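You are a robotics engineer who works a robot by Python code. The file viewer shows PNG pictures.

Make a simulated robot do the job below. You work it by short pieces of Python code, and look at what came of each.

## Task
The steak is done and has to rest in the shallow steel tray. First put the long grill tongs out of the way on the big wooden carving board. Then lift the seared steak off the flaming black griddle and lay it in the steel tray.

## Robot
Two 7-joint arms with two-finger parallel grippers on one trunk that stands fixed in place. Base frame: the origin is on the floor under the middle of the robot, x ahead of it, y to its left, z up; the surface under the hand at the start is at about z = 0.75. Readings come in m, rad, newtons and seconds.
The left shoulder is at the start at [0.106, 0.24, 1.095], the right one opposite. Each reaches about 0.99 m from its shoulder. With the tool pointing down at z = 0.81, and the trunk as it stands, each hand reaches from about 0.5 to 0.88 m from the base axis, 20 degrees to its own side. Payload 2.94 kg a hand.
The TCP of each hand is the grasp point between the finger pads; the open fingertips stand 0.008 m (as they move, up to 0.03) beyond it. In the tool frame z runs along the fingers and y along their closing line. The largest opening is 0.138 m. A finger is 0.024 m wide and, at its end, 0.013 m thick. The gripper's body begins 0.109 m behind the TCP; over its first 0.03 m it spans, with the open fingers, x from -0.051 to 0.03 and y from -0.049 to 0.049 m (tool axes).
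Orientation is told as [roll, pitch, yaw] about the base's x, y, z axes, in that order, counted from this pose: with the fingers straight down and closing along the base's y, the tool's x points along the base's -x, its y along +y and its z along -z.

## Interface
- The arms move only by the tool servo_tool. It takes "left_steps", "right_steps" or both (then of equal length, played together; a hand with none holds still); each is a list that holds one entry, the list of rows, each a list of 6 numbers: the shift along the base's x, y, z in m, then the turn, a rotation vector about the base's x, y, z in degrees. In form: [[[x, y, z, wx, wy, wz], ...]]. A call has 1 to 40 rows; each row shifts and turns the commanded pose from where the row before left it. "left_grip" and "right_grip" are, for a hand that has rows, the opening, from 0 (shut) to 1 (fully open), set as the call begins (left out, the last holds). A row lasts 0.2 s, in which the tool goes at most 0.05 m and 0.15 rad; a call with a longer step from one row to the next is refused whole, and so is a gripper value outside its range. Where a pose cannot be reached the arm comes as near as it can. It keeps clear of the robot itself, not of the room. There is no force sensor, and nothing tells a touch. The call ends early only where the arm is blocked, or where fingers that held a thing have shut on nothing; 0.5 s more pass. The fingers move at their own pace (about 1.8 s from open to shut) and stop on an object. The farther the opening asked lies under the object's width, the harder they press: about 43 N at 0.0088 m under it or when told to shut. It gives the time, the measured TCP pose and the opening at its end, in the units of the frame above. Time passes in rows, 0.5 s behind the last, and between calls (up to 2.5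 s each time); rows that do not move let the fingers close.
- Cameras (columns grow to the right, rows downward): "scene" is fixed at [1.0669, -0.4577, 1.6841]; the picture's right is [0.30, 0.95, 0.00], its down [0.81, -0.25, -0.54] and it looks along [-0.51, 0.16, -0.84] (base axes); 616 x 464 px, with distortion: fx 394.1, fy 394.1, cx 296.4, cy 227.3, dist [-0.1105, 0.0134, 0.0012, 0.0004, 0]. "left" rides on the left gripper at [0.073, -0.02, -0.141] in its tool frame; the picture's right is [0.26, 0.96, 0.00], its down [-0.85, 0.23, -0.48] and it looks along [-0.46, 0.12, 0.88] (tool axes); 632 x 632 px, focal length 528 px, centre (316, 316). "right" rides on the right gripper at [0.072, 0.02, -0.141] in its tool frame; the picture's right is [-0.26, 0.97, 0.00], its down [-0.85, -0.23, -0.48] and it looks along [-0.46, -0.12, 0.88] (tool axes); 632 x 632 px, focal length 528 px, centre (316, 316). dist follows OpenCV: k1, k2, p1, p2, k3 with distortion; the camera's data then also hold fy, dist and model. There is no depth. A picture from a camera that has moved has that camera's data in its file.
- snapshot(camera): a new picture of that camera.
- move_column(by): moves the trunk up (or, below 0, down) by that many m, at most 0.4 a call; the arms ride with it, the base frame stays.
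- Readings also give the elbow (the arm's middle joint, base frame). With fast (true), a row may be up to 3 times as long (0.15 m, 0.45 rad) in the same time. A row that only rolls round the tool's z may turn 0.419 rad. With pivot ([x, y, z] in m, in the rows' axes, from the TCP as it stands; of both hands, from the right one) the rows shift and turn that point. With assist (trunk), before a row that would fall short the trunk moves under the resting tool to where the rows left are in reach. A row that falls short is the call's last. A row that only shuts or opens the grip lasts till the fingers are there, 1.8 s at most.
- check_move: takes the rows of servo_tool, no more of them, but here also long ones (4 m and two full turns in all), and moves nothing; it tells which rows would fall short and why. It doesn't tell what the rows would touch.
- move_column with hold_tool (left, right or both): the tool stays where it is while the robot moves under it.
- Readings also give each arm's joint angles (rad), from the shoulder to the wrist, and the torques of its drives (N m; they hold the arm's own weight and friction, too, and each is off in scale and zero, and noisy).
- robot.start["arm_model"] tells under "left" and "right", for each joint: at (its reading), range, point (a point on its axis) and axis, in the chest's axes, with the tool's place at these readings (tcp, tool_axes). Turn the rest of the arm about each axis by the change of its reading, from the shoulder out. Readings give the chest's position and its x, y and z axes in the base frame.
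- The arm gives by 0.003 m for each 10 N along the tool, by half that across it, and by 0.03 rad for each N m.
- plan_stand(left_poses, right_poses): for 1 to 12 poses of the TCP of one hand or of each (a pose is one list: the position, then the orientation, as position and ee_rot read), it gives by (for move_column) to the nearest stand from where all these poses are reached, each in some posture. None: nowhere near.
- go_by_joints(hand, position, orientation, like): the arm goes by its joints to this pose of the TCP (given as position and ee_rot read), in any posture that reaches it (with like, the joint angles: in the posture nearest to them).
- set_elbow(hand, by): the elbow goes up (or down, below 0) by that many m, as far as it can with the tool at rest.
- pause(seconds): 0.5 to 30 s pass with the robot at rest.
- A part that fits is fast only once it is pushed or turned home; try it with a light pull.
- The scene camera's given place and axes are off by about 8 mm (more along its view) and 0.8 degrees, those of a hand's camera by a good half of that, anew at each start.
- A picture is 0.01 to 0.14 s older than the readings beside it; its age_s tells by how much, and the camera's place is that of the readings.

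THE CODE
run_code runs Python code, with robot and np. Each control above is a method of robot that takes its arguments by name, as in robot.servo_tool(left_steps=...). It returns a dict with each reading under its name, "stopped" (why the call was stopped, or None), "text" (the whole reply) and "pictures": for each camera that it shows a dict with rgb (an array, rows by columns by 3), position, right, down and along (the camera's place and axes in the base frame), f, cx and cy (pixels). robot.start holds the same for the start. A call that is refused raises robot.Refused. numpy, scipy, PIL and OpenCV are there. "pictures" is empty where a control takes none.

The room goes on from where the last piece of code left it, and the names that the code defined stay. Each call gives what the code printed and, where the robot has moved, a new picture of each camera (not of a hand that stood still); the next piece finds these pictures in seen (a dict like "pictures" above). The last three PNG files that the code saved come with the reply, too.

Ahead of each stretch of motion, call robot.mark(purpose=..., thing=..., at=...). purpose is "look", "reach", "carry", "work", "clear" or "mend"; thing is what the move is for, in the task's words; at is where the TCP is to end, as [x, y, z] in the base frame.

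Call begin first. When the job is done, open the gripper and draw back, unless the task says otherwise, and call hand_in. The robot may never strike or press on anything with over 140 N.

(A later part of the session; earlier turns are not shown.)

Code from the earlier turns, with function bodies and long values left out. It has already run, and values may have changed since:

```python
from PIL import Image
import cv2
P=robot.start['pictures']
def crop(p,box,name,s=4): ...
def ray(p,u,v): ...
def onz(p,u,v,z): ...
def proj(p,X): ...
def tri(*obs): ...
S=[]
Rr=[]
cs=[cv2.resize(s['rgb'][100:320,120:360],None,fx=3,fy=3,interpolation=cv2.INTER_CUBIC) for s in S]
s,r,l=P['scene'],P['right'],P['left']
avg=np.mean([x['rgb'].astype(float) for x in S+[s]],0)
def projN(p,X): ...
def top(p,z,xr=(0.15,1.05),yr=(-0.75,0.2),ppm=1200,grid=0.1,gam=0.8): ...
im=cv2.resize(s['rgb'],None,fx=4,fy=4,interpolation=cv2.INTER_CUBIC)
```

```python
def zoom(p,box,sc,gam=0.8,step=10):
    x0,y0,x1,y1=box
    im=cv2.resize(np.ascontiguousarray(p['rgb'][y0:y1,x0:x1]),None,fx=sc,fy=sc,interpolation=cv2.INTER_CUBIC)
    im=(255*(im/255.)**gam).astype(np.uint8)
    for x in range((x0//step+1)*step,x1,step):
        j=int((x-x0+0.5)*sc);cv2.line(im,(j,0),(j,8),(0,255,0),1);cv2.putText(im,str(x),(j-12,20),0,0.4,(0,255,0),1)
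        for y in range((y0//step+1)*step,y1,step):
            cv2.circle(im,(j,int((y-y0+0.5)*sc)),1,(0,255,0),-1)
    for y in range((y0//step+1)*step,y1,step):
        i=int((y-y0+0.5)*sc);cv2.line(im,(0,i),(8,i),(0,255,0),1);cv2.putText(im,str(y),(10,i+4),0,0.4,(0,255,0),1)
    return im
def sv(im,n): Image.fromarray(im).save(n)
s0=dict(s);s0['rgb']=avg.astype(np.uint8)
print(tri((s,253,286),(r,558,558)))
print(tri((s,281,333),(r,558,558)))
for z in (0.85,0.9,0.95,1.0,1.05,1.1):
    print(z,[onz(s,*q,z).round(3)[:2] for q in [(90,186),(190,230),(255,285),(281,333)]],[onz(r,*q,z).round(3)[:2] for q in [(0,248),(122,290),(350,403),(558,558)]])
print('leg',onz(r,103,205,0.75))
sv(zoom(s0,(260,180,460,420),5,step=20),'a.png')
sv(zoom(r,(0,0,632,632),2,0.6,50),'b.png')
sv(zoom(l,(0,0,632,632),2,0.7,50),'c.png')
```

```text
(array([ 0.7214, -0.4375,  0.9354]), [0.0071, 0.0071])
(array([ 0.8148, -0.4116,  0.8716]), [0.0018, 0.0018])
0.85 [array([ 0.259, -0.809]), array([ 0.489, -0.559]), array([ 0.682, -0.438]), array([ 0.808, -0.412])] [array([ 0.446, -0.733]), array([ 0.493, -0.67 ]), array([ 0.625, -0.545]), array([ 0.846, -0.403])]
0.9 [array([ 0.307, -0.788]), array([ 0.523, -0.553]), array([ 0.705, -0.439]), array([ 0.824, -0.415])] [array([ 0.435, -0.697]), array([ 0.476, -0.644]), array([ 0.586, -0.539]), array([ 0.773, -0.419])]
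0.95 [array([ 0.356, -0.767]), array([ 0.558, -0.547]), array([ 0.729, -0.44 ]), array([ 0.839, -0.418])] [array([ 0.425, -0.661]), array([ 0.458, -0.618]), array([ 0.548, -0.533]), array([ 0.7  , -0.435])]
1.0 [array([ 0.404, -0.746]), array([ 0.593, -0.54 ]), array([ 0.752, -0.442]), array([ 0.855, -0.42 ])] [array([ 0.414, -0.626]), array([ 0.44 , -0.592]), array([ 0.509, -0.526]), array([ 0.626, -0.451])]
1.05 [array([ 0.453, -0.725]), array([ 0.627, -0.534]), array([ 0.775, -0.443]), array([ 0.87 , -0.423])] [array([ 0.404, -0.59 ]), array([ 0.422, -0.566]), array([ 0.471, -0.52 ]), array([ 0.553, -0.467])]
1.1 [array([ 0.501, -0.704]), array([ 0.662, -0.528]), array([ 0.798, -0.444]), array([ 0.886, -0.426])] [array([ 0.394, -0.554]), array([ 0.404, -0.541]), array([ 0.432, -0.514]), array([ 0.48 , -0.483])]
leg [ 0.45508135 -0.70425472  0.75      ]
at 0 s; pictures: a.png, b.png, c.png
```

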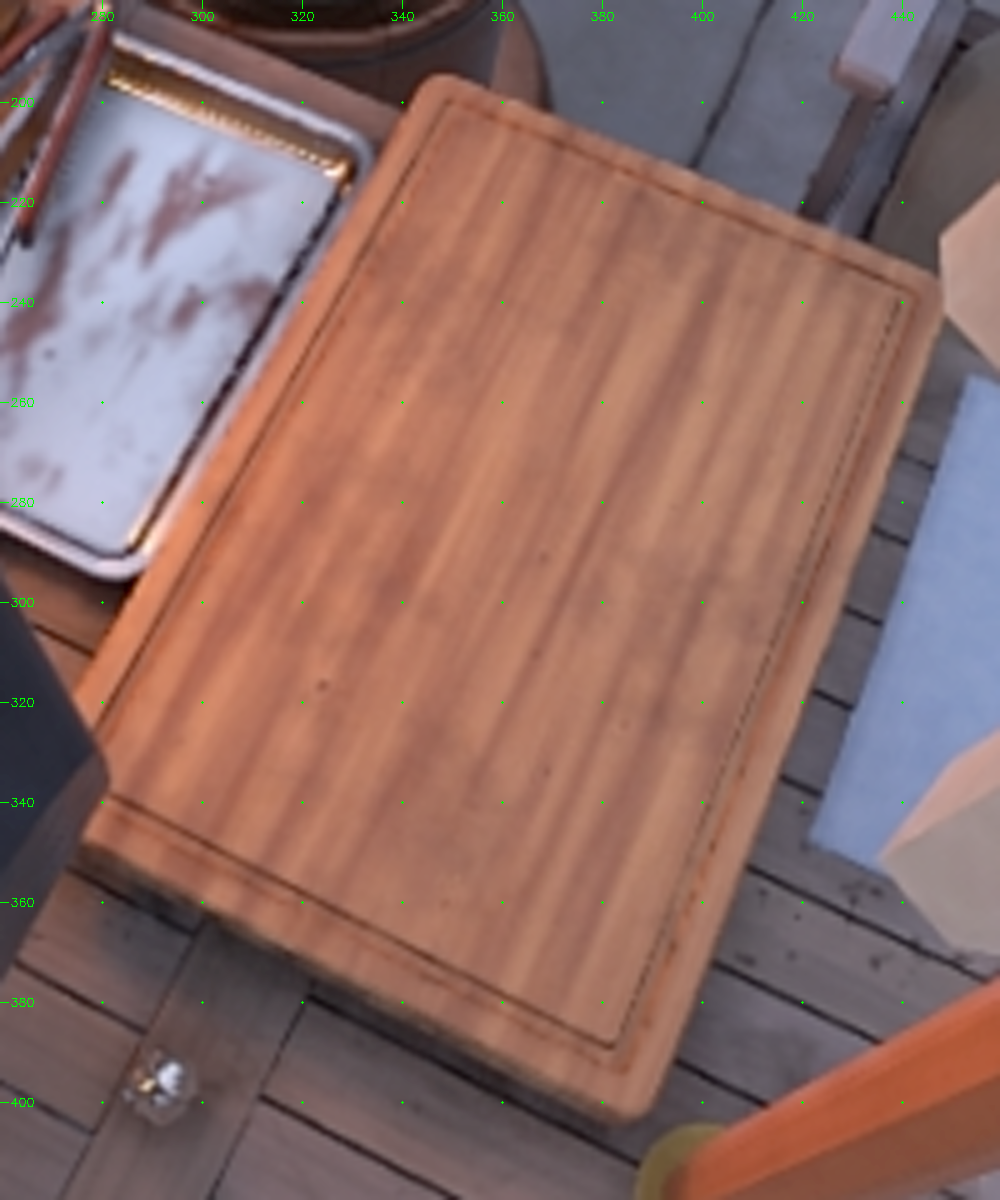

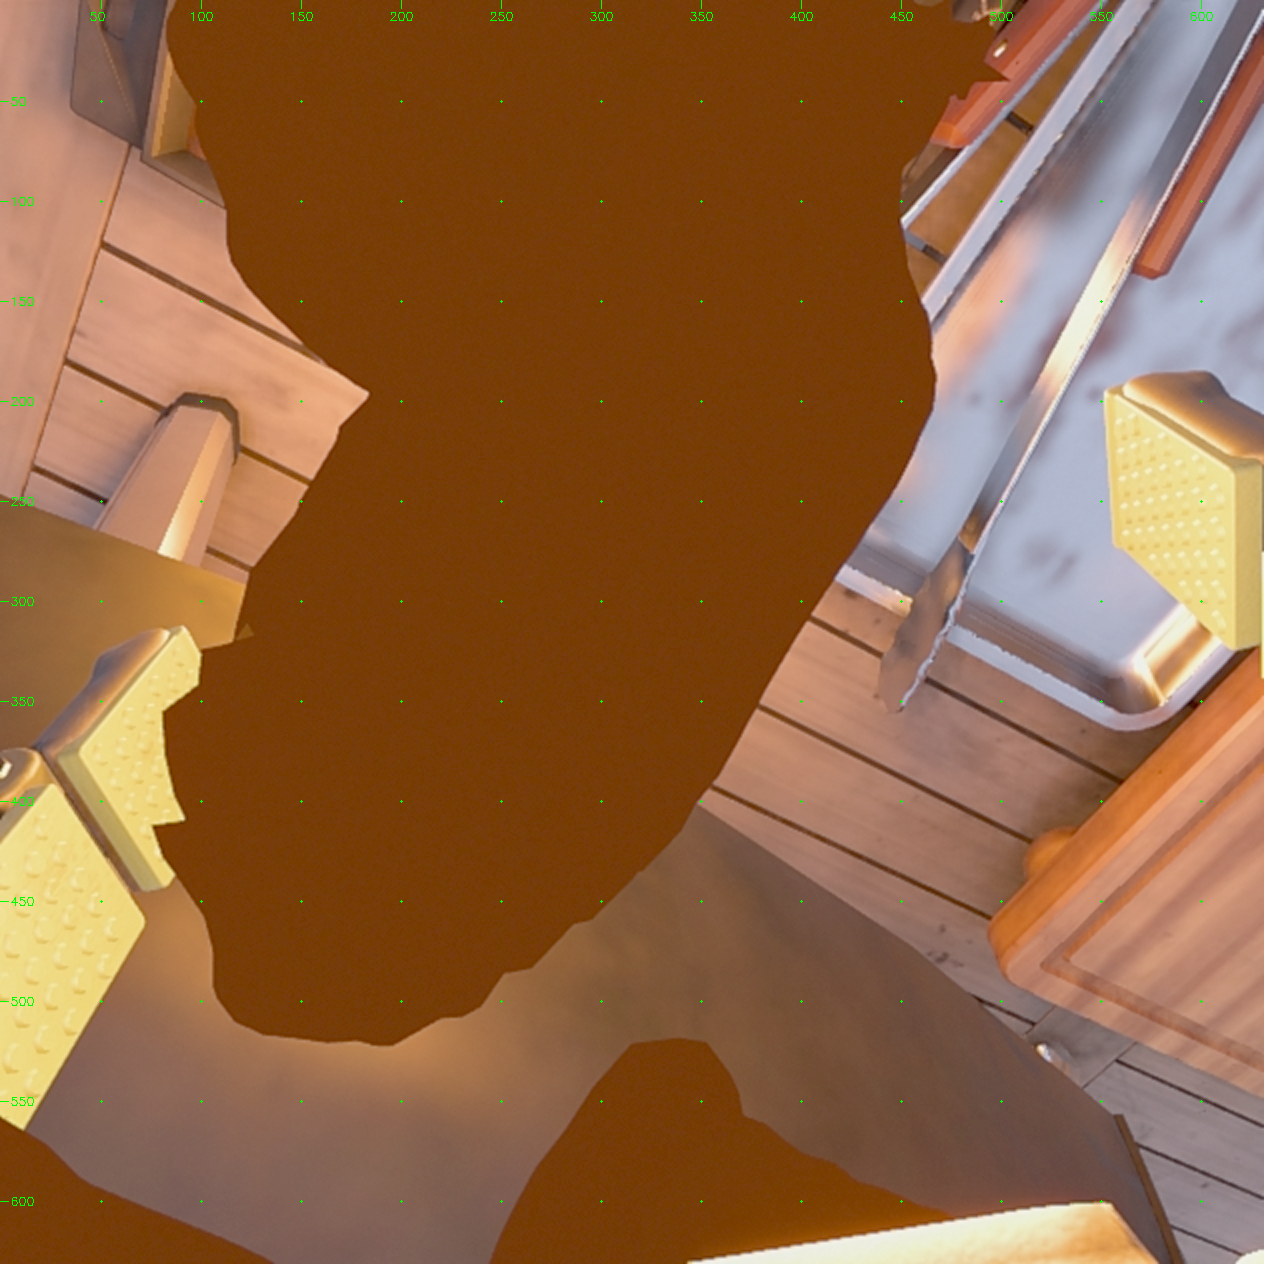

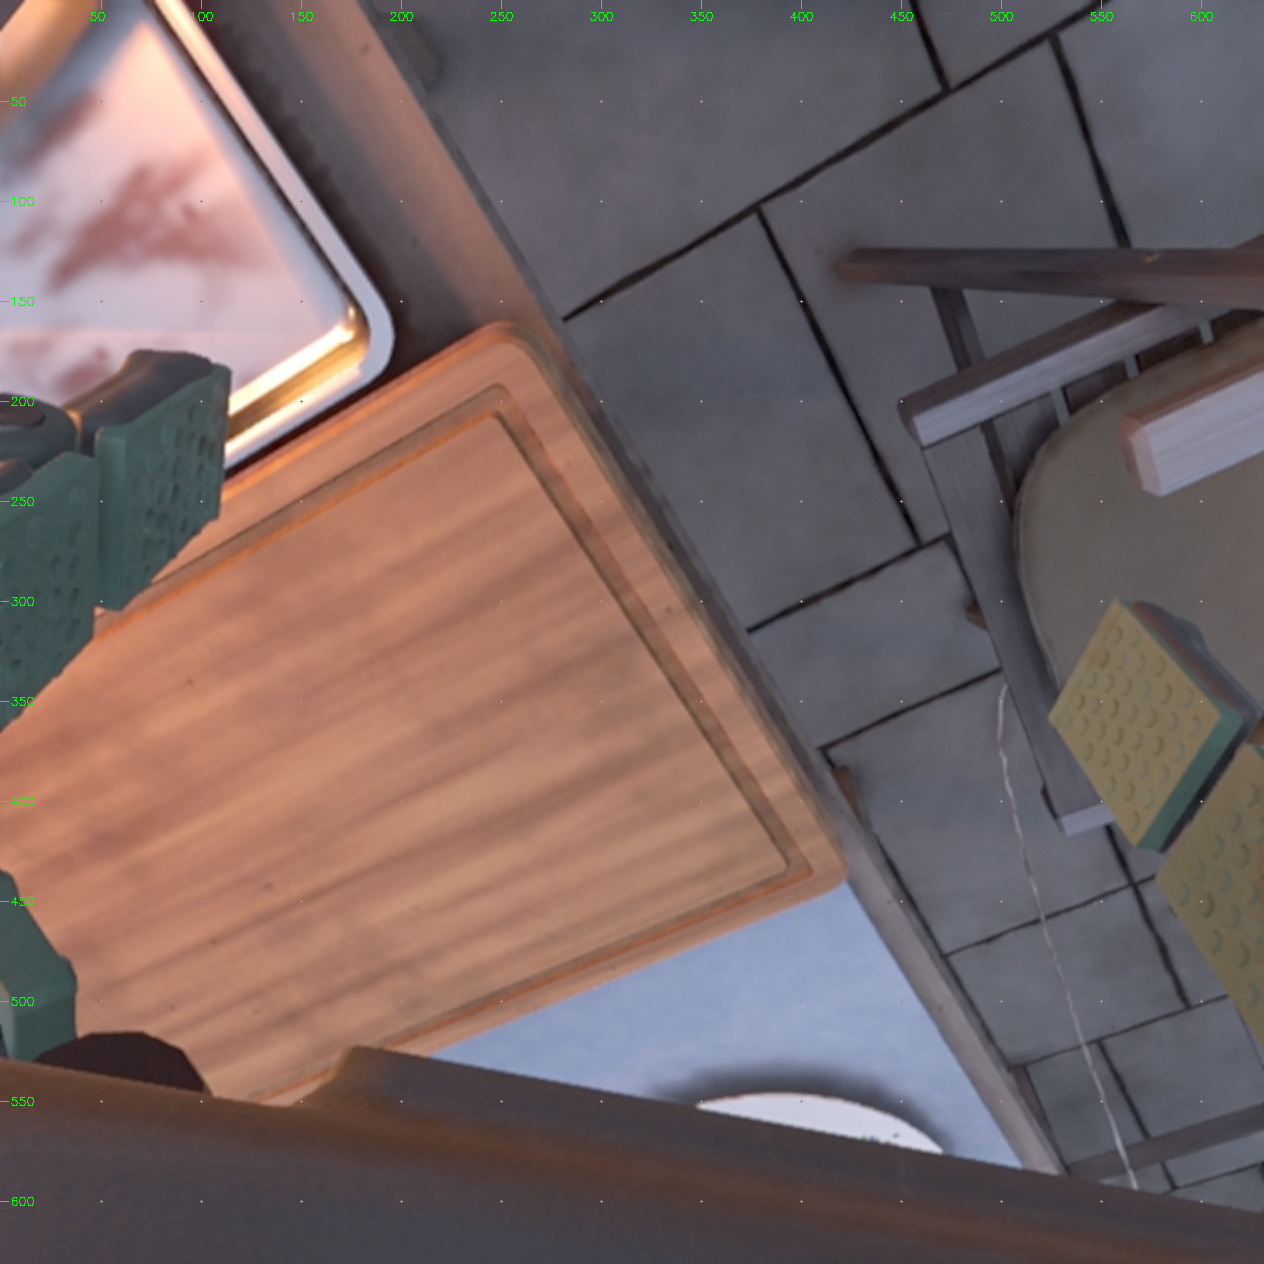

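```python
from scipy.spatial.transform import Rotation as Ro
from scipy.interpolate import PchipInterpolator
st=robot.start
def rows_for(hand,wps,rot=None,n=None,vmax=0.04,rspan=(0,1)):
    p0=np.array(st[hand+'_position'],float);R0=Ro.from_euler('xyz',st[hand+'_ee_rot'])
    W=np.vstack([p0,np.array(wps,float)])
    d=np.r_[0,np.cumsum(np.linalg.norm(np.diff(W,axis=0),axis=1)+1e-6)]
    f=PchipInterpolator(d/d[-1],W)
    rv=np.zeros(3) if rot is None else (Ro.from_euler('xyz',rot,degrees=True)*R0.inv()).as_rotvec()
    if n is None: n=int(max(3,np.ceil(1.6*d[-1]/vmax),np.ceil(1.6*np.linalg.norm(rv)/0.13/(rspan[1]-rspan[0]))))
    t=np.linspace(0,1,n+1);u=3*t*t-2*t**3
    a=np.clip((u-rspan[0])/(rspan[1]-rspan[0]),0,1)
    return np.hstack([np.diff(f(u),axis=0),np.diff(a)[:,None]*np.degrees(rv)]).tolist()
def show(hand='right'):
    print('stopped',st['stopped'],'t',st['time_s'])
    for k in('position','ee_rot','finger_gap','joint angles','joint torques','elbow'): print(k,st[hand+'_'+k])
def play(hand,rows,grip=None):
    global st
    kw={hand+'_steps':[rows]}
    if grip is not None: kw[hand+'_grip']=grip
    st=robot.servo_tool(**kw);show(hand)
rows=rows_for('right',[[0.428,-0.40,0.995],[0.42,-0.34,0.91]],rot=[0,0,-45])
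c=robot.check_move(right_steps=[rows+[[0.015,-0.015,-0.13,0,0,0],[0,0,0.08,0,0,0],[0.25,0.23,0,0,0,0],[0,0,-0.06,0,0,0],[0,0,0.1,0,0,0],[-0.39,-0.33,0,0,0,0],[0,0,-0.1,0,0,0]]])
print(c['text'])
```

```text
right hand would fall short: row 16, 17 (row 16: joint 4 at its end (1 is at the shoulder); short by 0.104 m and 0.0 rad; another posture of the arm reaches the last pose; with assist the robot looks for a place from which the rows are in reach)
at 0 s; pictures: scene
```

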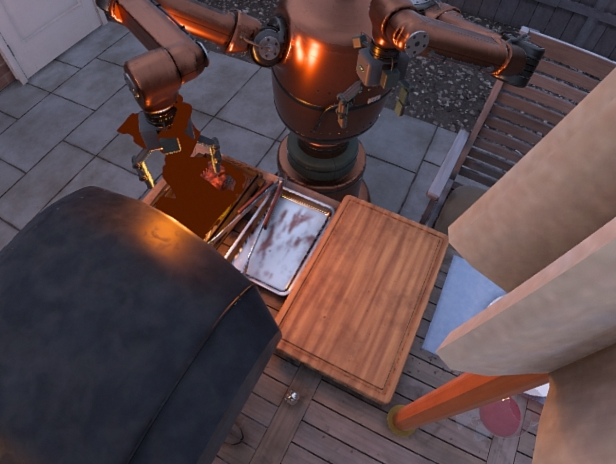

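```python
print(len(rows))
for z in (0.8,0.82,0.84): print(z,[onz(s,u+3,v-2,z).round(3) for u,v in [(218,178),(235,186),(201,175),(210,162),(220,190)]])
base=rows+[[0.015,-0.015,-0.13,0,0,0],[0,0,0.08,0,0,0],[0.25,0.23,0,0,0,0],[0,0,-0.06,0,0,0],[0,0,0.1,0,0,0]]
for tgt in [(0.33,-0.45),(0.33,-0.5),(0.35,-0.47),(0.38,-0.42)]:
  for dy in (0,45,-45):
    c=robot.check_move(right_steps=[base+[[tgt[0]-0.685,tgt[1]+0.125,0.02,0,0,dy],[0,0,-0.1,0,0,0]]])
    print(tgt,dy,c['text'])
for tgt in [(0.30,-0.45),(0.33,-0.45),(0.33,-0.5)]:
    print(robot.plan_stand(right_poses=[[*tgt,0.92,0,0,-0.78],[*tgt,0.81,0,0,-0.78],[0.42,-0.34,0.91,0,0,-0.78],[0.435,-0.355,0.78,0,0,-0.78],[0.685,-0.125,0.8,0,0,-0.78],[0.53,-0.32,0.77,0,0,-0.78]])['text'])
```

```text
10
0.8 [array([ 0.295, -0.448,  0.8  ]), array([ 0.34 , -0.407,  0.8  ]), array([ 0.269, -0.494,  0.8  ]), array([ 0.226, -0.46 ,  0.8  ]), array([ 0.341, -0.452,  0.8  ])]
0.82 [array([ 0.313, -0.449,  0.82 ]), array([ 0.356, -0.408,  0.82 ]), array([ 0.287, -0.494,  0.82 ]), array([ 0.245, -0.459,  0.82 ]), array([ 0.357, -0.452,  0.82 ])]
0.84 [array([ 0.33 , -0.449,  0.84 ]), array([ 0.373, -0.41 ,  0.84 ]), array([ 0.305, -0.493,  0.84 ]), array([ 0.264, -0.459,  0.84 ]), array([ 0.374, -0.452,  0.84 ])]
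(0.33, -0.45) 0 right hand would fall short: row 17 (row 17: joint 1, 4 at its end (1 is at the shoulder); short by 0.103 m and 0.0 rad; another posture of the arm reaches the last pose; with assist the robot looks for a place from which the rows are in reach)
(0.33, -0.45) 45 right hand would fall short: row 17 (row 17: joint 1, 4 at its end (1 is at the shoulder); short by 0.102 m and 0.0 rad; another posture of the arm reaches the last pose; with assist the robot looks for a place from which the rows are in reach)
(0.33, -0.45) -45 right hand would fall short: row 17 (row 17: joint 1, 4 at its end (1 is at the shoulder); short by 0.102 m and 0.0 rad; another posture of the arm reaches the last pose; with assist the robot looks for a place from which the rows are in reach)
(0.33, -0.5) 0 every row is in reach
(0.33, -0.5) 45 every row is in reach
(0.33, -0.5) -45 every row is in reach
(0.35, -0.47) 0 every row is in reach
(0.35, -0.47) 45 every row is in reach
(0.35, -0.47) -45 every row is in reach
(0.38, -0.42) 0 every row is in reach
(0.38, -0.42) 45 every row is in reach
(0.38, -0.42) -45 every row is in reach
by: -0.1
by: -0.1
by: -0.1
at 0 s; pictures: scene
```

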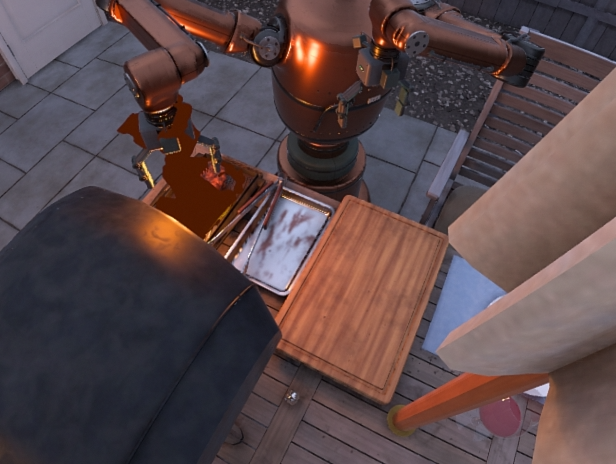

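```python
rows=rows_for('right',[[0.428,-0.41,1.0],[0.42,-0.342,0.925]],rot=[0,0,-45])
print(robot.check_move(right_steps=[rows])['text'])
robot.mark(purpose='reach',thing='long grill tongs',at=[0.435,-0.355,0.785])
play('right',rows,0.85)
```

```text
every row is in reach
stopped None t 2.6
position [0.422, -0.3422, 0.9255]
ee_rot [0.002, 0.0, -0.781]
finger_gap 0.1166
joint angles [0.082, 2.316, 0.225, 2.423, 2.162, -1.094, 1.635]
joint torques [9.24, 13.5, 7.68, -4.27, -1.29, 0.12, 0.0]
elbow [0.1465, -0.522, 1.3266]
at 3 s; pictures: scene, right
```

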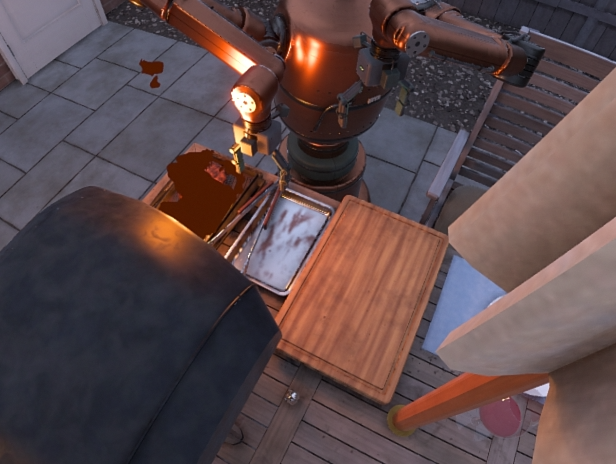

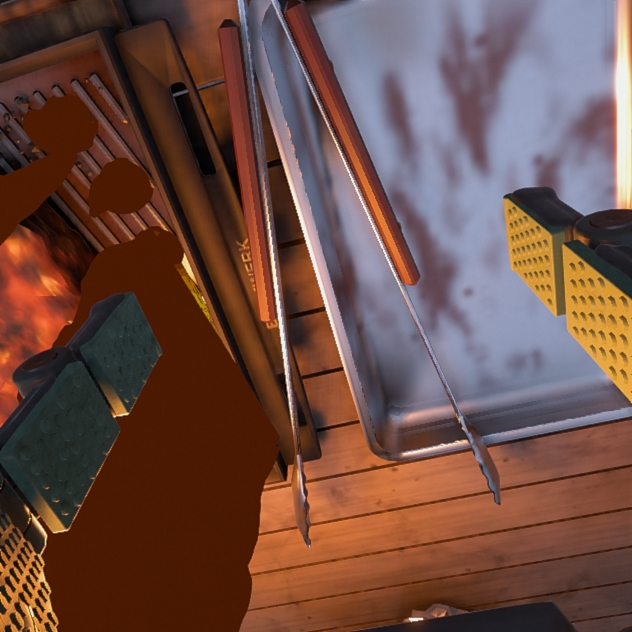

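```python
r1=seen['right'];st1=st
def avgsnap(cam,n=5):
    ps=[robot.snapshot(camera=cam)['pictures'][cam] for i in range(n)]
    p=dict(ps[0]);p['rgb']=np.mean([x['rgb'].astype(float) for x in ps],0).astype(np.uint8);return p
s1=avgsnap('scene')
sv(zoom(r1,(0,0,632,632),2,0.6,50),'a.png')
sv(zoom(s1,(140,125,340,305),6,0.7,10),'b.png')
sv(zoom(r1,(150,0,480,350),4,0.6,20),'c.png')
```

```text
at 3 s; pictures: a.png, b.png, c.png
```

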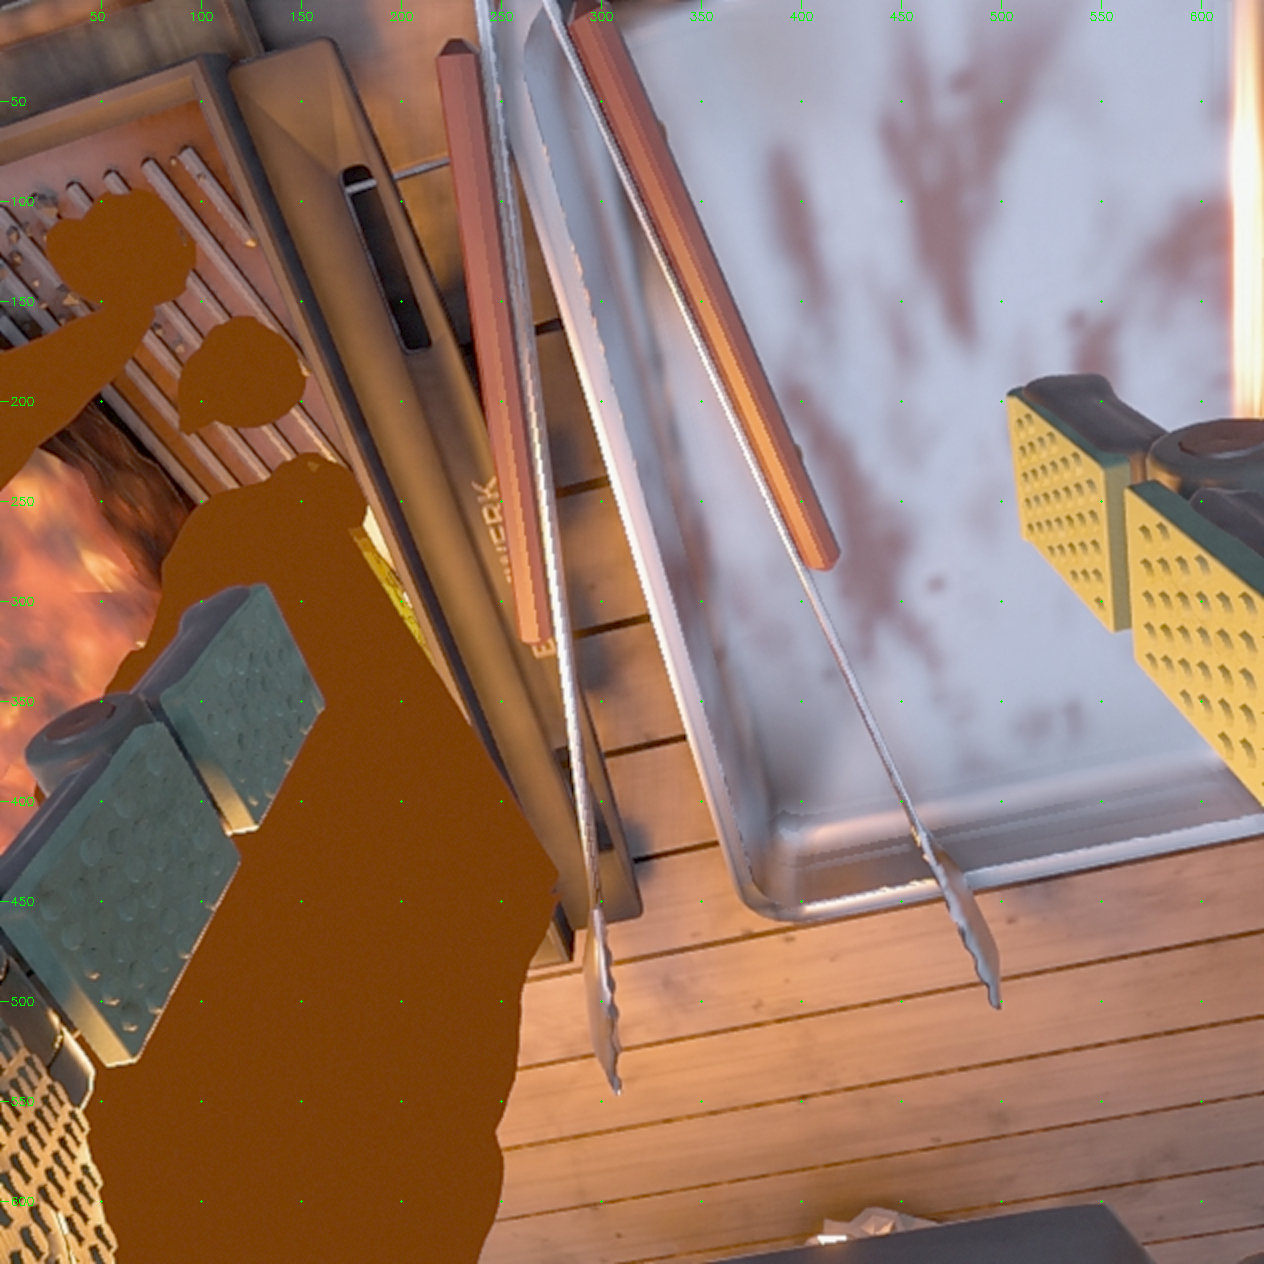

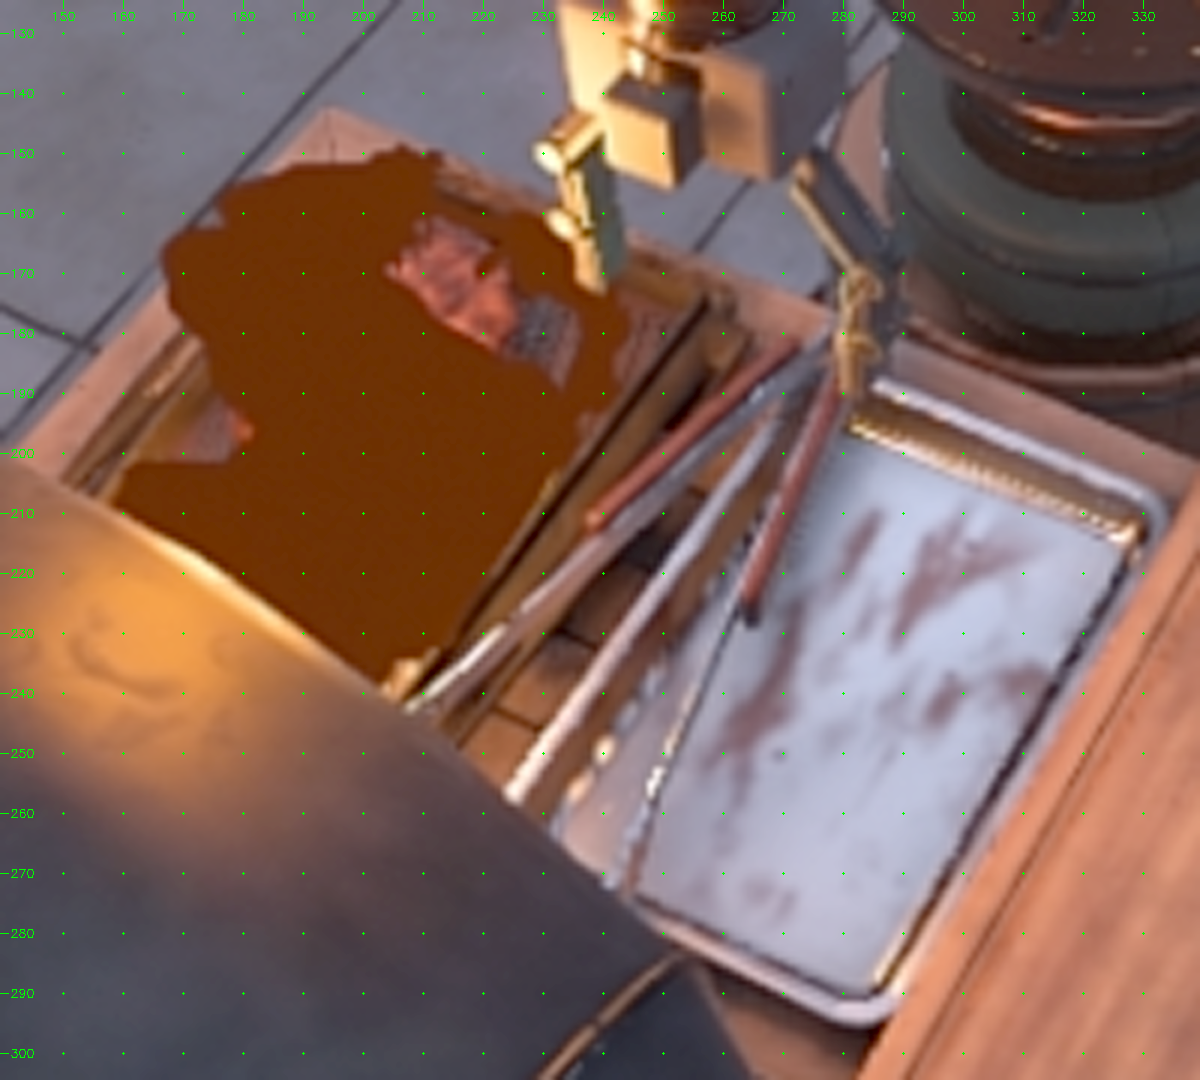

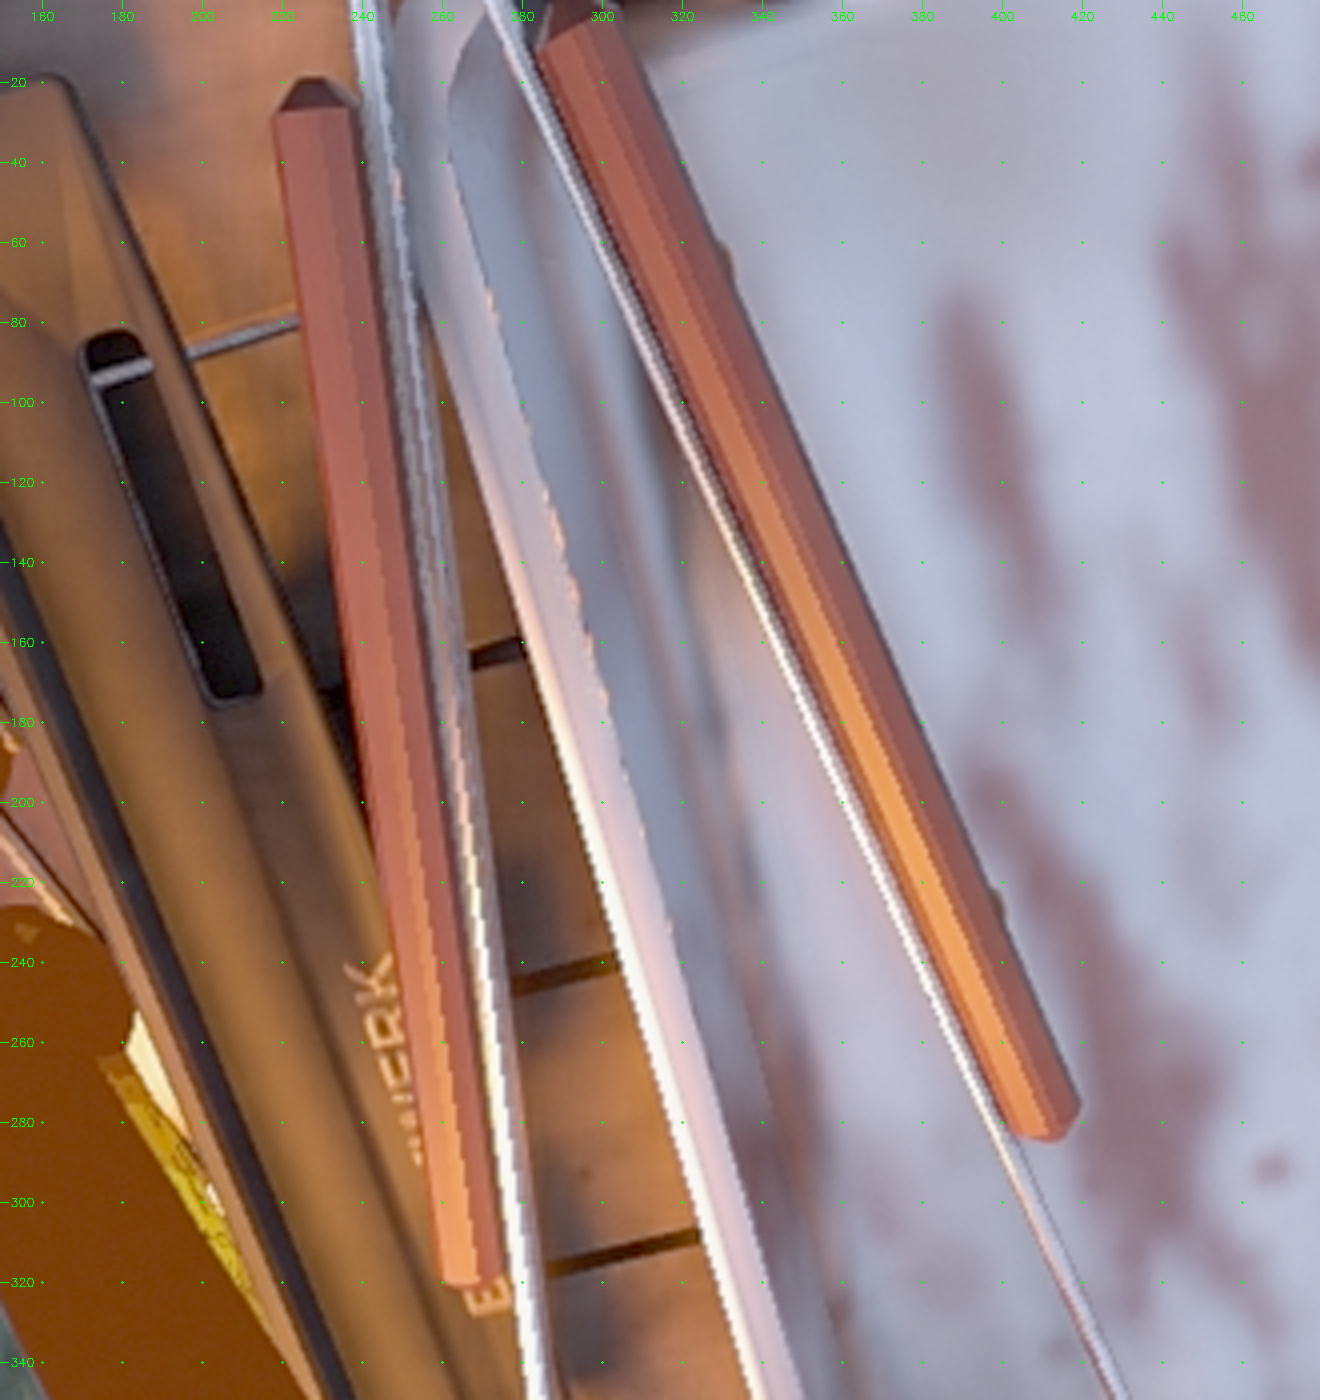

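```python
from scipy.optimize import least_squares
def corr(p,x):
    B=np.array([p['right'],p['down'],p['along']]).T
    B2=B@Ro.from_rotvec(x[3:6]).as_matrix()
    q=dict(p);q['position']=p['position']+B@x[:3];q['right'],q['down'],q['along']=B2.T;return q
views={'s':(s,0),'r':(r,1),'r1':(r1,1),'l':(l,2)}
feats={
'dot':{'s':(269.3,250),'r1':(467.5,291.5),'r':(547,196.5)},
'stain':{'s':(270.5,274.5),'r1':(536,357),'r':(534.5,284)},
'Ltip':{'r1':(498,503),'r':(450,355)},
'Lend':{'r1':(409,284),'r':(577,138),'s':(264,225)},
'Rend':{'r1':(266,321),'r':(476,73),'s':(238.5,211)},
'Rstart':{'r1':(228,26),'s':(271.5,181)},
'Lstart':{'r1':(293,7),'s':(280,185)},
'g1':{'l':(250,191),'s':(349,199)},
'g2':{'l':(405,437),'s':(443.5,237.5)},
'sp1':{'l':(133,442),'s':(368,290.7)},
'sp2':{'l':(106,470),'s':(367,310)},
'bolt':{'r':(523,527),'s':(292,396)},
'sttip':{'l':(26,142),'s':(288.5,233),'r1':(484,171)},
'gridcorner':{'r1':(101,28),'s':(256.5,172.5)},
}
def toolpt(stx,h,v):
    R=Ro.from_euler('xyz',stx[h+'_ee_rot']).as_matrix()@np.diag([-1,1,-1])
    return np.array(stx[h+'_position'])+R@np.array(v)
S0=robot.start
fing=[('s',st1,'right',-1,-1,(240.5,173)),('s',st1,'right',-1,1,(279.5,190)),('s',S0,'right',-1,-1,(153,187.5)),('s',S0,'right',-1,1,(215,172.5)),
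('s',S0,'left',-1,-1,(346.3,126.5)),('s',S0,'left',-1,1,(399.3,115.5)),('s',S0,'left',1,1,(394.5,109.5)),
('r1',st1,'right',1,1,(503,196)),('r1',st1,'right',-1,1,(511,268)),('r1',st1,'right',1,-1,(132,291)),('r1',st1,'right',-1,-1,(162,352)),
('r',S0,'right',1,1,(552,195)),('r',S0,'right',-1,1,(556,272)),
('l',S0,'left',1,-1,(114,183)),('l',S0,'left',-1,-1,(109,257)),('l',S0,'left',1,1,(558,299)),('l',S0,'left',-1,1,(524,358))]
def ba():
    global CX,FX
    names=list(feats)
    X0=np.array([tri(*[(views[k][0],*uv) for k,uv in feats[n].items()])[0] for n in names])
    def res(x,pr=False):
        C=x[:18].reshape(3,6);z0,z1,w=x[18:21];X=x[21:].reshape(-1,3)
        V={k:corr(p,C[i]) for k,(p,i) in views.items()}
        out=[C[0,:3]/[0.005,0.005,0.008],C[0,3:]/0.009,C[1:,:3].ravel()/0.003,C[1:,3:].ravel()/0.005,[(z0-0.008)/0.002,(z1-0.016)/0.008,(w-0.012)/0.001]]
        for n,Xi in zip(names,X):
            e=[proj(V[k],Xi)-uv for k,uv in feats[n].items()]
            if pr: print(n,Xi.round(4),np.round(e,1).tolist())
            out+=[ei/(0.8 if views[k][1]==0 else 2) for ei,k in zip(e,feats[n])]
        for k,sx,h,a,b,uv in fing:
            g=sx[h+'_finger_gap']
            e=proj(V[k],toolpt(sx,h,[a*w,b*g/2,z0 if g>0.13 else z1]))-uv
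            if pr: print(k,e.round(1),end='; ')
            out.append(e/(0.8 if k=='s' else 3))
        return np.concatenate(out)
    o=least_squares(res,np.r_[np.zeros(18),0.008,0.016,0.012,X0.ravel()],loss='soft_l1',x_scale=0.01)
    res(o.x,True);CX=o.x[:18].reshape(3,6);print();print(CX.round(4),o.x[18:21])
    FX=dict(zip(names,o.x[21:].reshape(-1,3)))
ba()
```

```text
dot [ 0.5448 -0.3641  0.7524] [[0.0, 0.2], [-1.1, -0.1], [0.9, 0.7]]
stain [ 0.617  -0.3802  0.7536] [[0.2, 0.0], [0.2, 0.5], [-0.2, -0.7]]
Ltip [ 0.6332 -0.4659  0.8068] [[0.1, 0.0], [-0.0, -0.1]]
Lend [ 0.4901 -0.3619  0.8028] [[1.5, -0.6], [-1.6, 0.1], [-0.3, -1.3]]
Rend [ 0.4333 -0.4199  0.8059] [[0.4, 0.5], [0.8, -1.4], [-0.6, 0.8]]
Rstart [ 0.3527 -0.3012  0.8007] [[-0.3, 0.2], [0.4, 0.0]]
Lstart [ 0.3736 -0.2811  0.7999] [[-0.3, 0.3], [0.6, -0.0]]
g1 [ 0.4805 -0.1103  0.8021] [[-0.7, -0.5], [0.6, 0.0]]
g2 [0.6742 0.083  0.8043] [[0.3, 0.2], [-0.1, 0.1]]
sp1 [ 0.7528 -0.1694  0.8019] [[-0.3, -0.2], [0.1, -0.0]]
sp2 [ 0.7978 -0.1914  0.8019] [[0.2, 0.1], [-0.1, 0.0]]
bolt [ 0.9221 -0.4151  0.7514] [[-1.2, 0.3], [0.4, -0.1]]
sttip [ 0.5064 -0.2974  0.7499] [[-0.7, 1.3], [0.2, 0.1], [-0.8, -0.7]]
gridcorner [ 0.3023 -0.3311  0.7914] [[-0.6, 0.4], [1.3, 0.3]]
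s [-0.5 -0.1]; s [ 0.1 -0.8]; s [-0.4 -0.3]; s [-0.8 -0. ]; s [-0.1  0.2]; s [-0.5  0.3]; s [0.1 0.1]; r1 [ 1.1 -1.2]; r1 [ 0.9 -0.2]; r1 [ 1.  -0.6]; r1 [ 0.7 -0.7]; r [-1.1  2.1]; r [-0.4  1.4]; l [1.5 0.1]; l [-0.2  0.8]; l [-0.9 -1.1]; l [-0.2  0.5]; 
[[-0.0009 -0.0033 -0.0026  0.0031  0.0084 -0.0013]
 [-0.0003  0.0031  0.0084  0.0004 -0.0052 -0.001 ]
 [-0.0066  0.0086  0.0028 -0.0034 -0.0057 -0.0047]] [0.00750138 0.01585302 0.0118403 ]
at 3 s; pictures: none, as the robot has not moved
```

```python
r1c=corr(r1,CX[1]);s1c=corr(s1,CX[0])
def foot(im,xr,yr,ppm,c,yaw,gap):
    a=np.radians(yaw);u=np.array([np.cos(a),np.sin(a)]);v=np.array([-u[1],u[0]])
    for sg in(-1,1):
        pts=[np.array(c[:2])+u*i*0.012+v*sg*(gap/2+j) for i,j in[(-1,0),(1,0),(1,0.013),(-1,0.013)]]
        cv2.polylines(im,[np.array([[(yr[1]-p[1])*ppm,(xr[1]-p[0])*ppm] for p in pts],np.int32)],True,(0,255,255),2)
    return im
xr,yr=(0.25,0.68),(-0.62,-0.2)
sv(foot(top(r1c,0.795,xr,yr,2600,0.05,0.6),xr,yr,2600,(0.439,-0.368),-45.4,0.1166),'a.png')
xr,yr=(0.15,1.05),(-0.75,0.2)
sv(top(s1c,0.802),'b.png')
print([onz(r1c,*q,0.79).round(3) for q in [(115,35),(190,265),(285,478)]])
print([onz(r1c,*q,0.807).round(3) for q in [(308,546),(498,503)]])
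print('board',[onz(s1c,*q,0.802).round(3) for q in [(345,193),(450,235),(388,405),(275,347)]])
```

```text
[array([ 0.308, -0.331,  0.79 ]), array([ 0.383, -0.418,  0.79 ]), array([ 0.505, -0.533,  0.79 ])]
[array([ 0.543, -0.568,  0.807]), array([ 0.633, -0.466,  0.807])]
board [array([ 0.457, -0.115,  0.802]), array([0.672, 0.106, 0.802]), array([ 1.01 , -0.23 ,  0.802]), array([ 0.817, -0.424,  0.802])]
at 3 s; pictures: a.png, b.png
```

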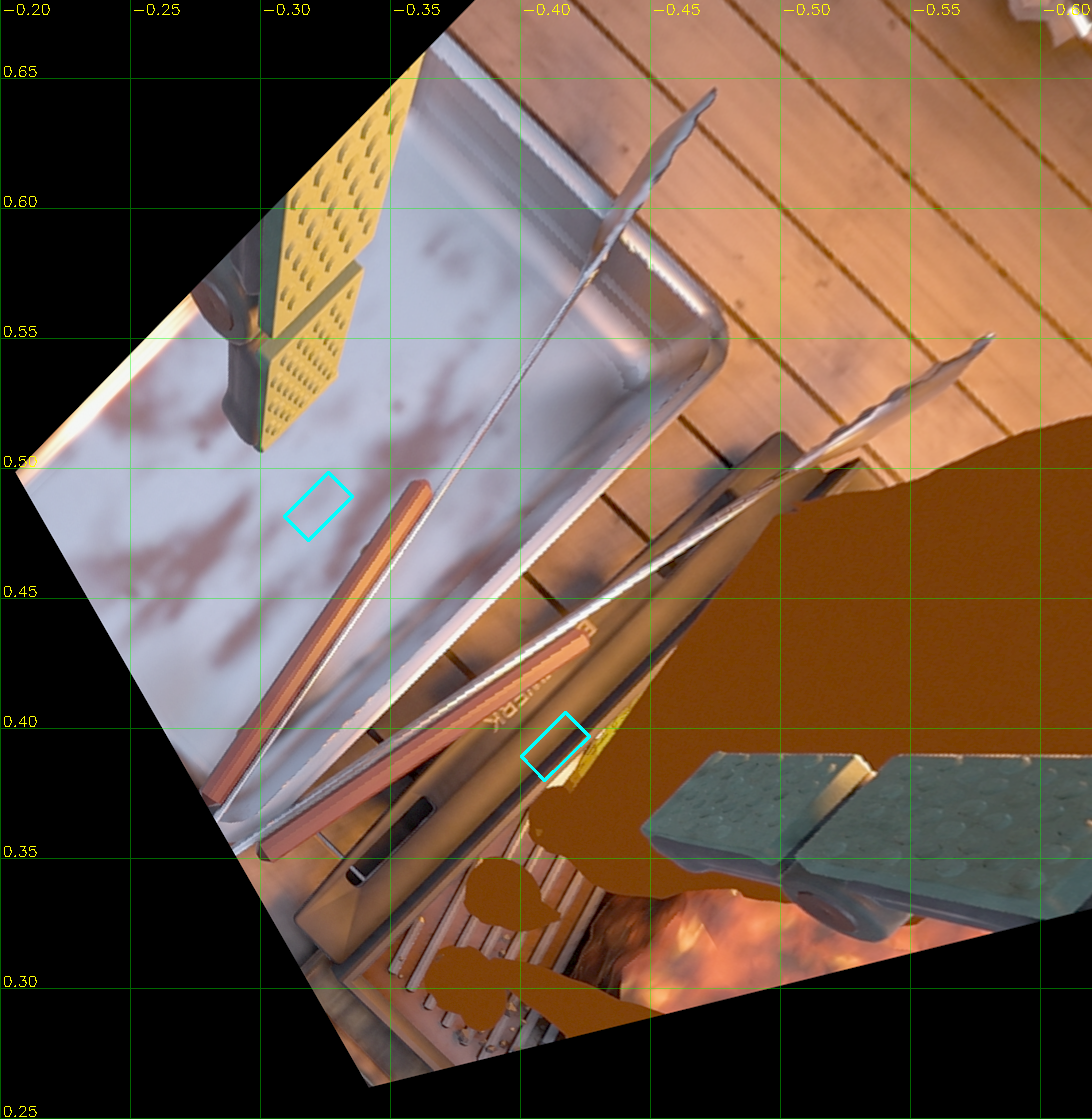

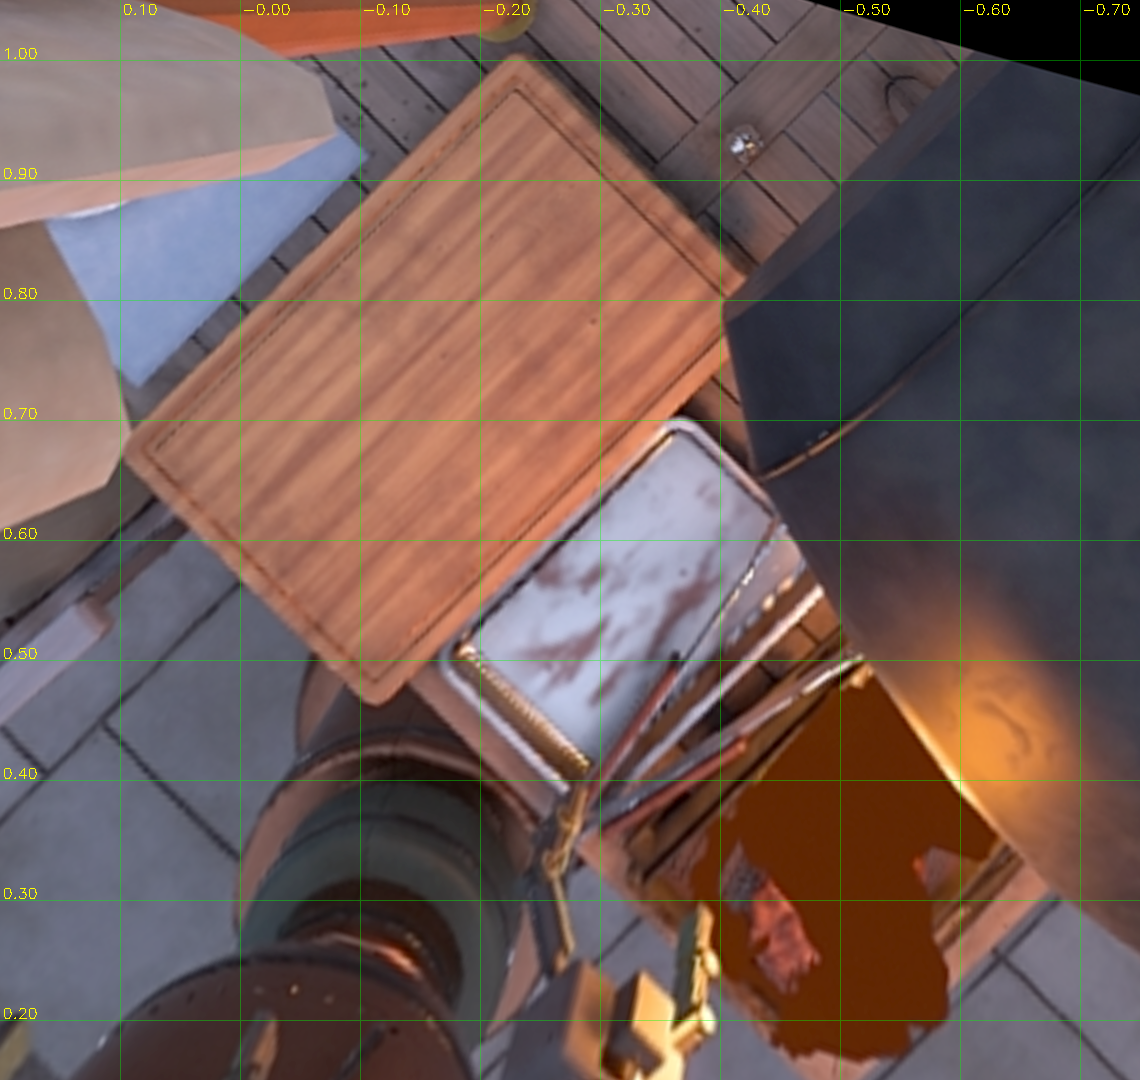

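```python
rc=corr(r,CX[1]);lc=corr(l,CX[2])
print('rim',tri((s1c,284,295.3),(rc,568,364)),tri((s1c,333.5,209),(lc,195,172)))
G=np.array([0.4315,-0.360,0.810])
rows=rows_for('right',[G+[-0.001,0.002,0.05],G],rot=[0,0,-45.4],n=8)
t=robot.check_move(right_steps=[rows])['text'];print(t)
if 'every row' in t:
    robot.mark(purpose='reach',thing='long grill tongs',at=G.tolist())
    play('right',rows,0.705)
```

```text
rim (array([ 0.6917, -0.3648,  0.7748]), [0.0008, 0.0008]) (array([ 0.4843, -0.1567,  0.7776]), [0.0011, 0.0011])
every row is in reach
stopped None t 4.8
position [0.4284, -0.3573, 0.8086]
ee_rot [-0.001, -0.001, -0.796]
finger_gap 0.0965
joint angles [-0.401, 2.307, 0.319, 2.433, 1.78, -0.853, 1.794]
joint torques [10.54, 11.0, 7.8, -2.23, -0.89, 0.14, 0.08]
elbow [0.2061, -0.5245, 1.2894]
at 5 s; pictures: scene, right
```

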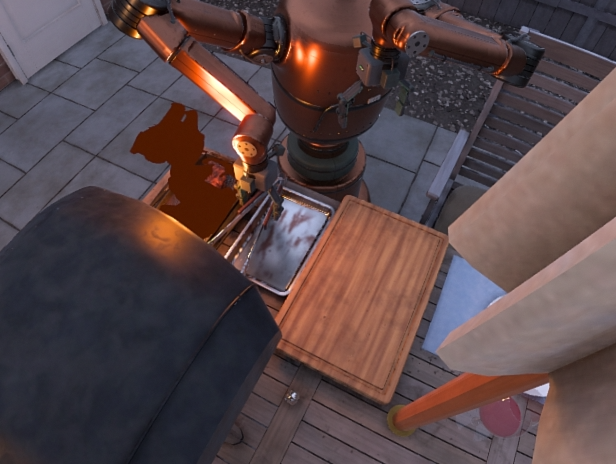

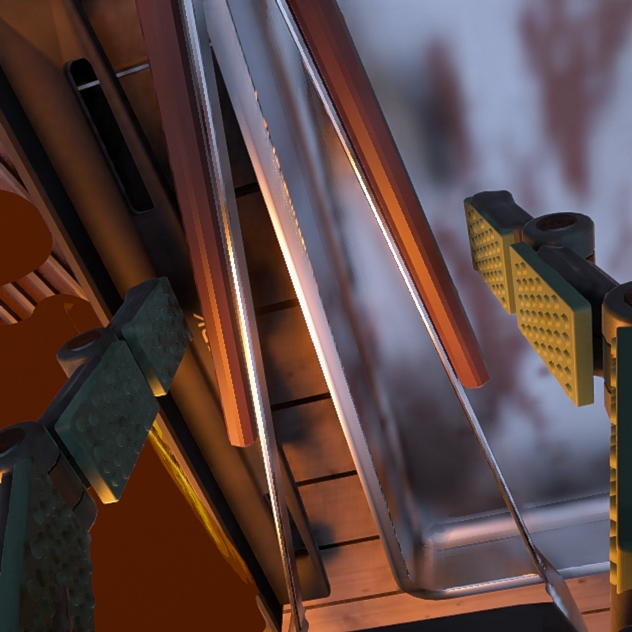

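```python
r2=seen['right'];s2=seen['scene'];st2=st;r2c=corr(r2,CX[1])
a=tri((r1c,409,284),(r2c,474,387));b=tri((r1c,266,321),(r2c,241,446));print(a,b)
print('slot',tri((r1c,208,175),(r2c,144,211)),tri((r1c,177,82),(r2c,78,58)))
if abs(a[0][2]-0.803)<0.006:
    robot.mark(purpose='reach',thing='long grill tongs',at=list(st['right_position']))
    play('right',[[0]*6],0.0)
```

```text
(array([ 0.4867, -0.3604,  0.8101]), [0.0001, 0.0001]) (array([ 0.4319, -0.4156,  0.8133]), [0.0003, 0.0003])
slot (array([ 0.3704, -0.3724,  0.7741]), [0.0003, 0.0003]) (array([ 0.338 , -0.3378,  0.7753]), [0.0002, 0.0002])
at 5 s; pictures: none, as the robot has not moved
```

```python
robot.mark(purpose='reach',thing='long grill tongs',at=list(st['right_position']))
play('right',[[0]*6],0.0)
```

```text
stopped None t 7.4
position [0.4288, -0.3579, 0.8104]
ee_rot [-0.005, 0.0, -0.792]
finger_gap 0.0298
joint angles [-0.4, 2.311, 0.319, 2.433, 1.784, -0.855, 1.789]
joint torques [10.35, 10.47, 8.82, -2.53, -0.75, 0.56, 0.07]
elbow [0.206, -0.5231, 1.2888]
at 7 s; pictures: scene, right
```

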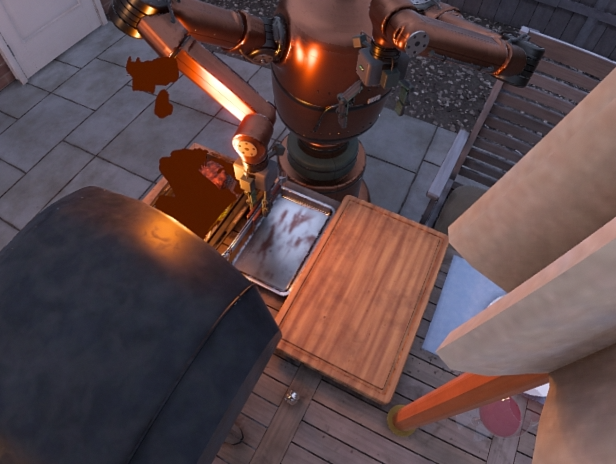

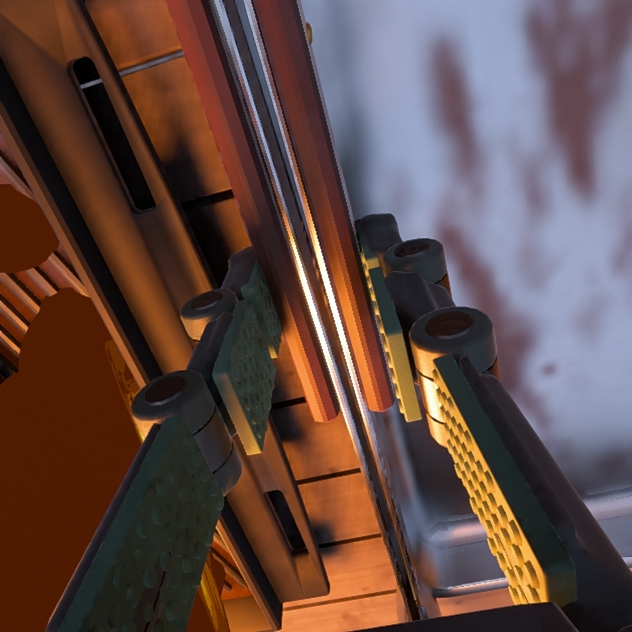

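```python
r3=seen['right'];s3=seen['scene'];st3=st
def uv(u,v,z): return [(u+v)/2**.5,(v-u)/2**.5,z]
rows=rows_for('right',[uv(0.551,0.052,0.845),uv(0.53,0.13,0.88),uv(0.535,0.31,0.885),uv(0.57,0.395,0.875),uv(0.585,0.405,0.855)],rot=[0,0,-43],n=18)
t=robot.check_move(right_steps=[rows])['text'];print(t)
if 'every row' in t:
    robot.mark(purpose='carry',thing='long grill tongs',at=uv(0.585,0.405,0.837))
    play('right',rows)
```

```text
right hand would fall short: row 11, 12, 13, 14, 15, 16, 17 (row 11: joint 1, 2 at its end (1 is at the shoulder); short by 0.037 m and 0.0 rad; another posture of the arm reaches the last pose; with assist the robot looks for a place from which the rows are in reach)
at 7 s; pictures: scene
```

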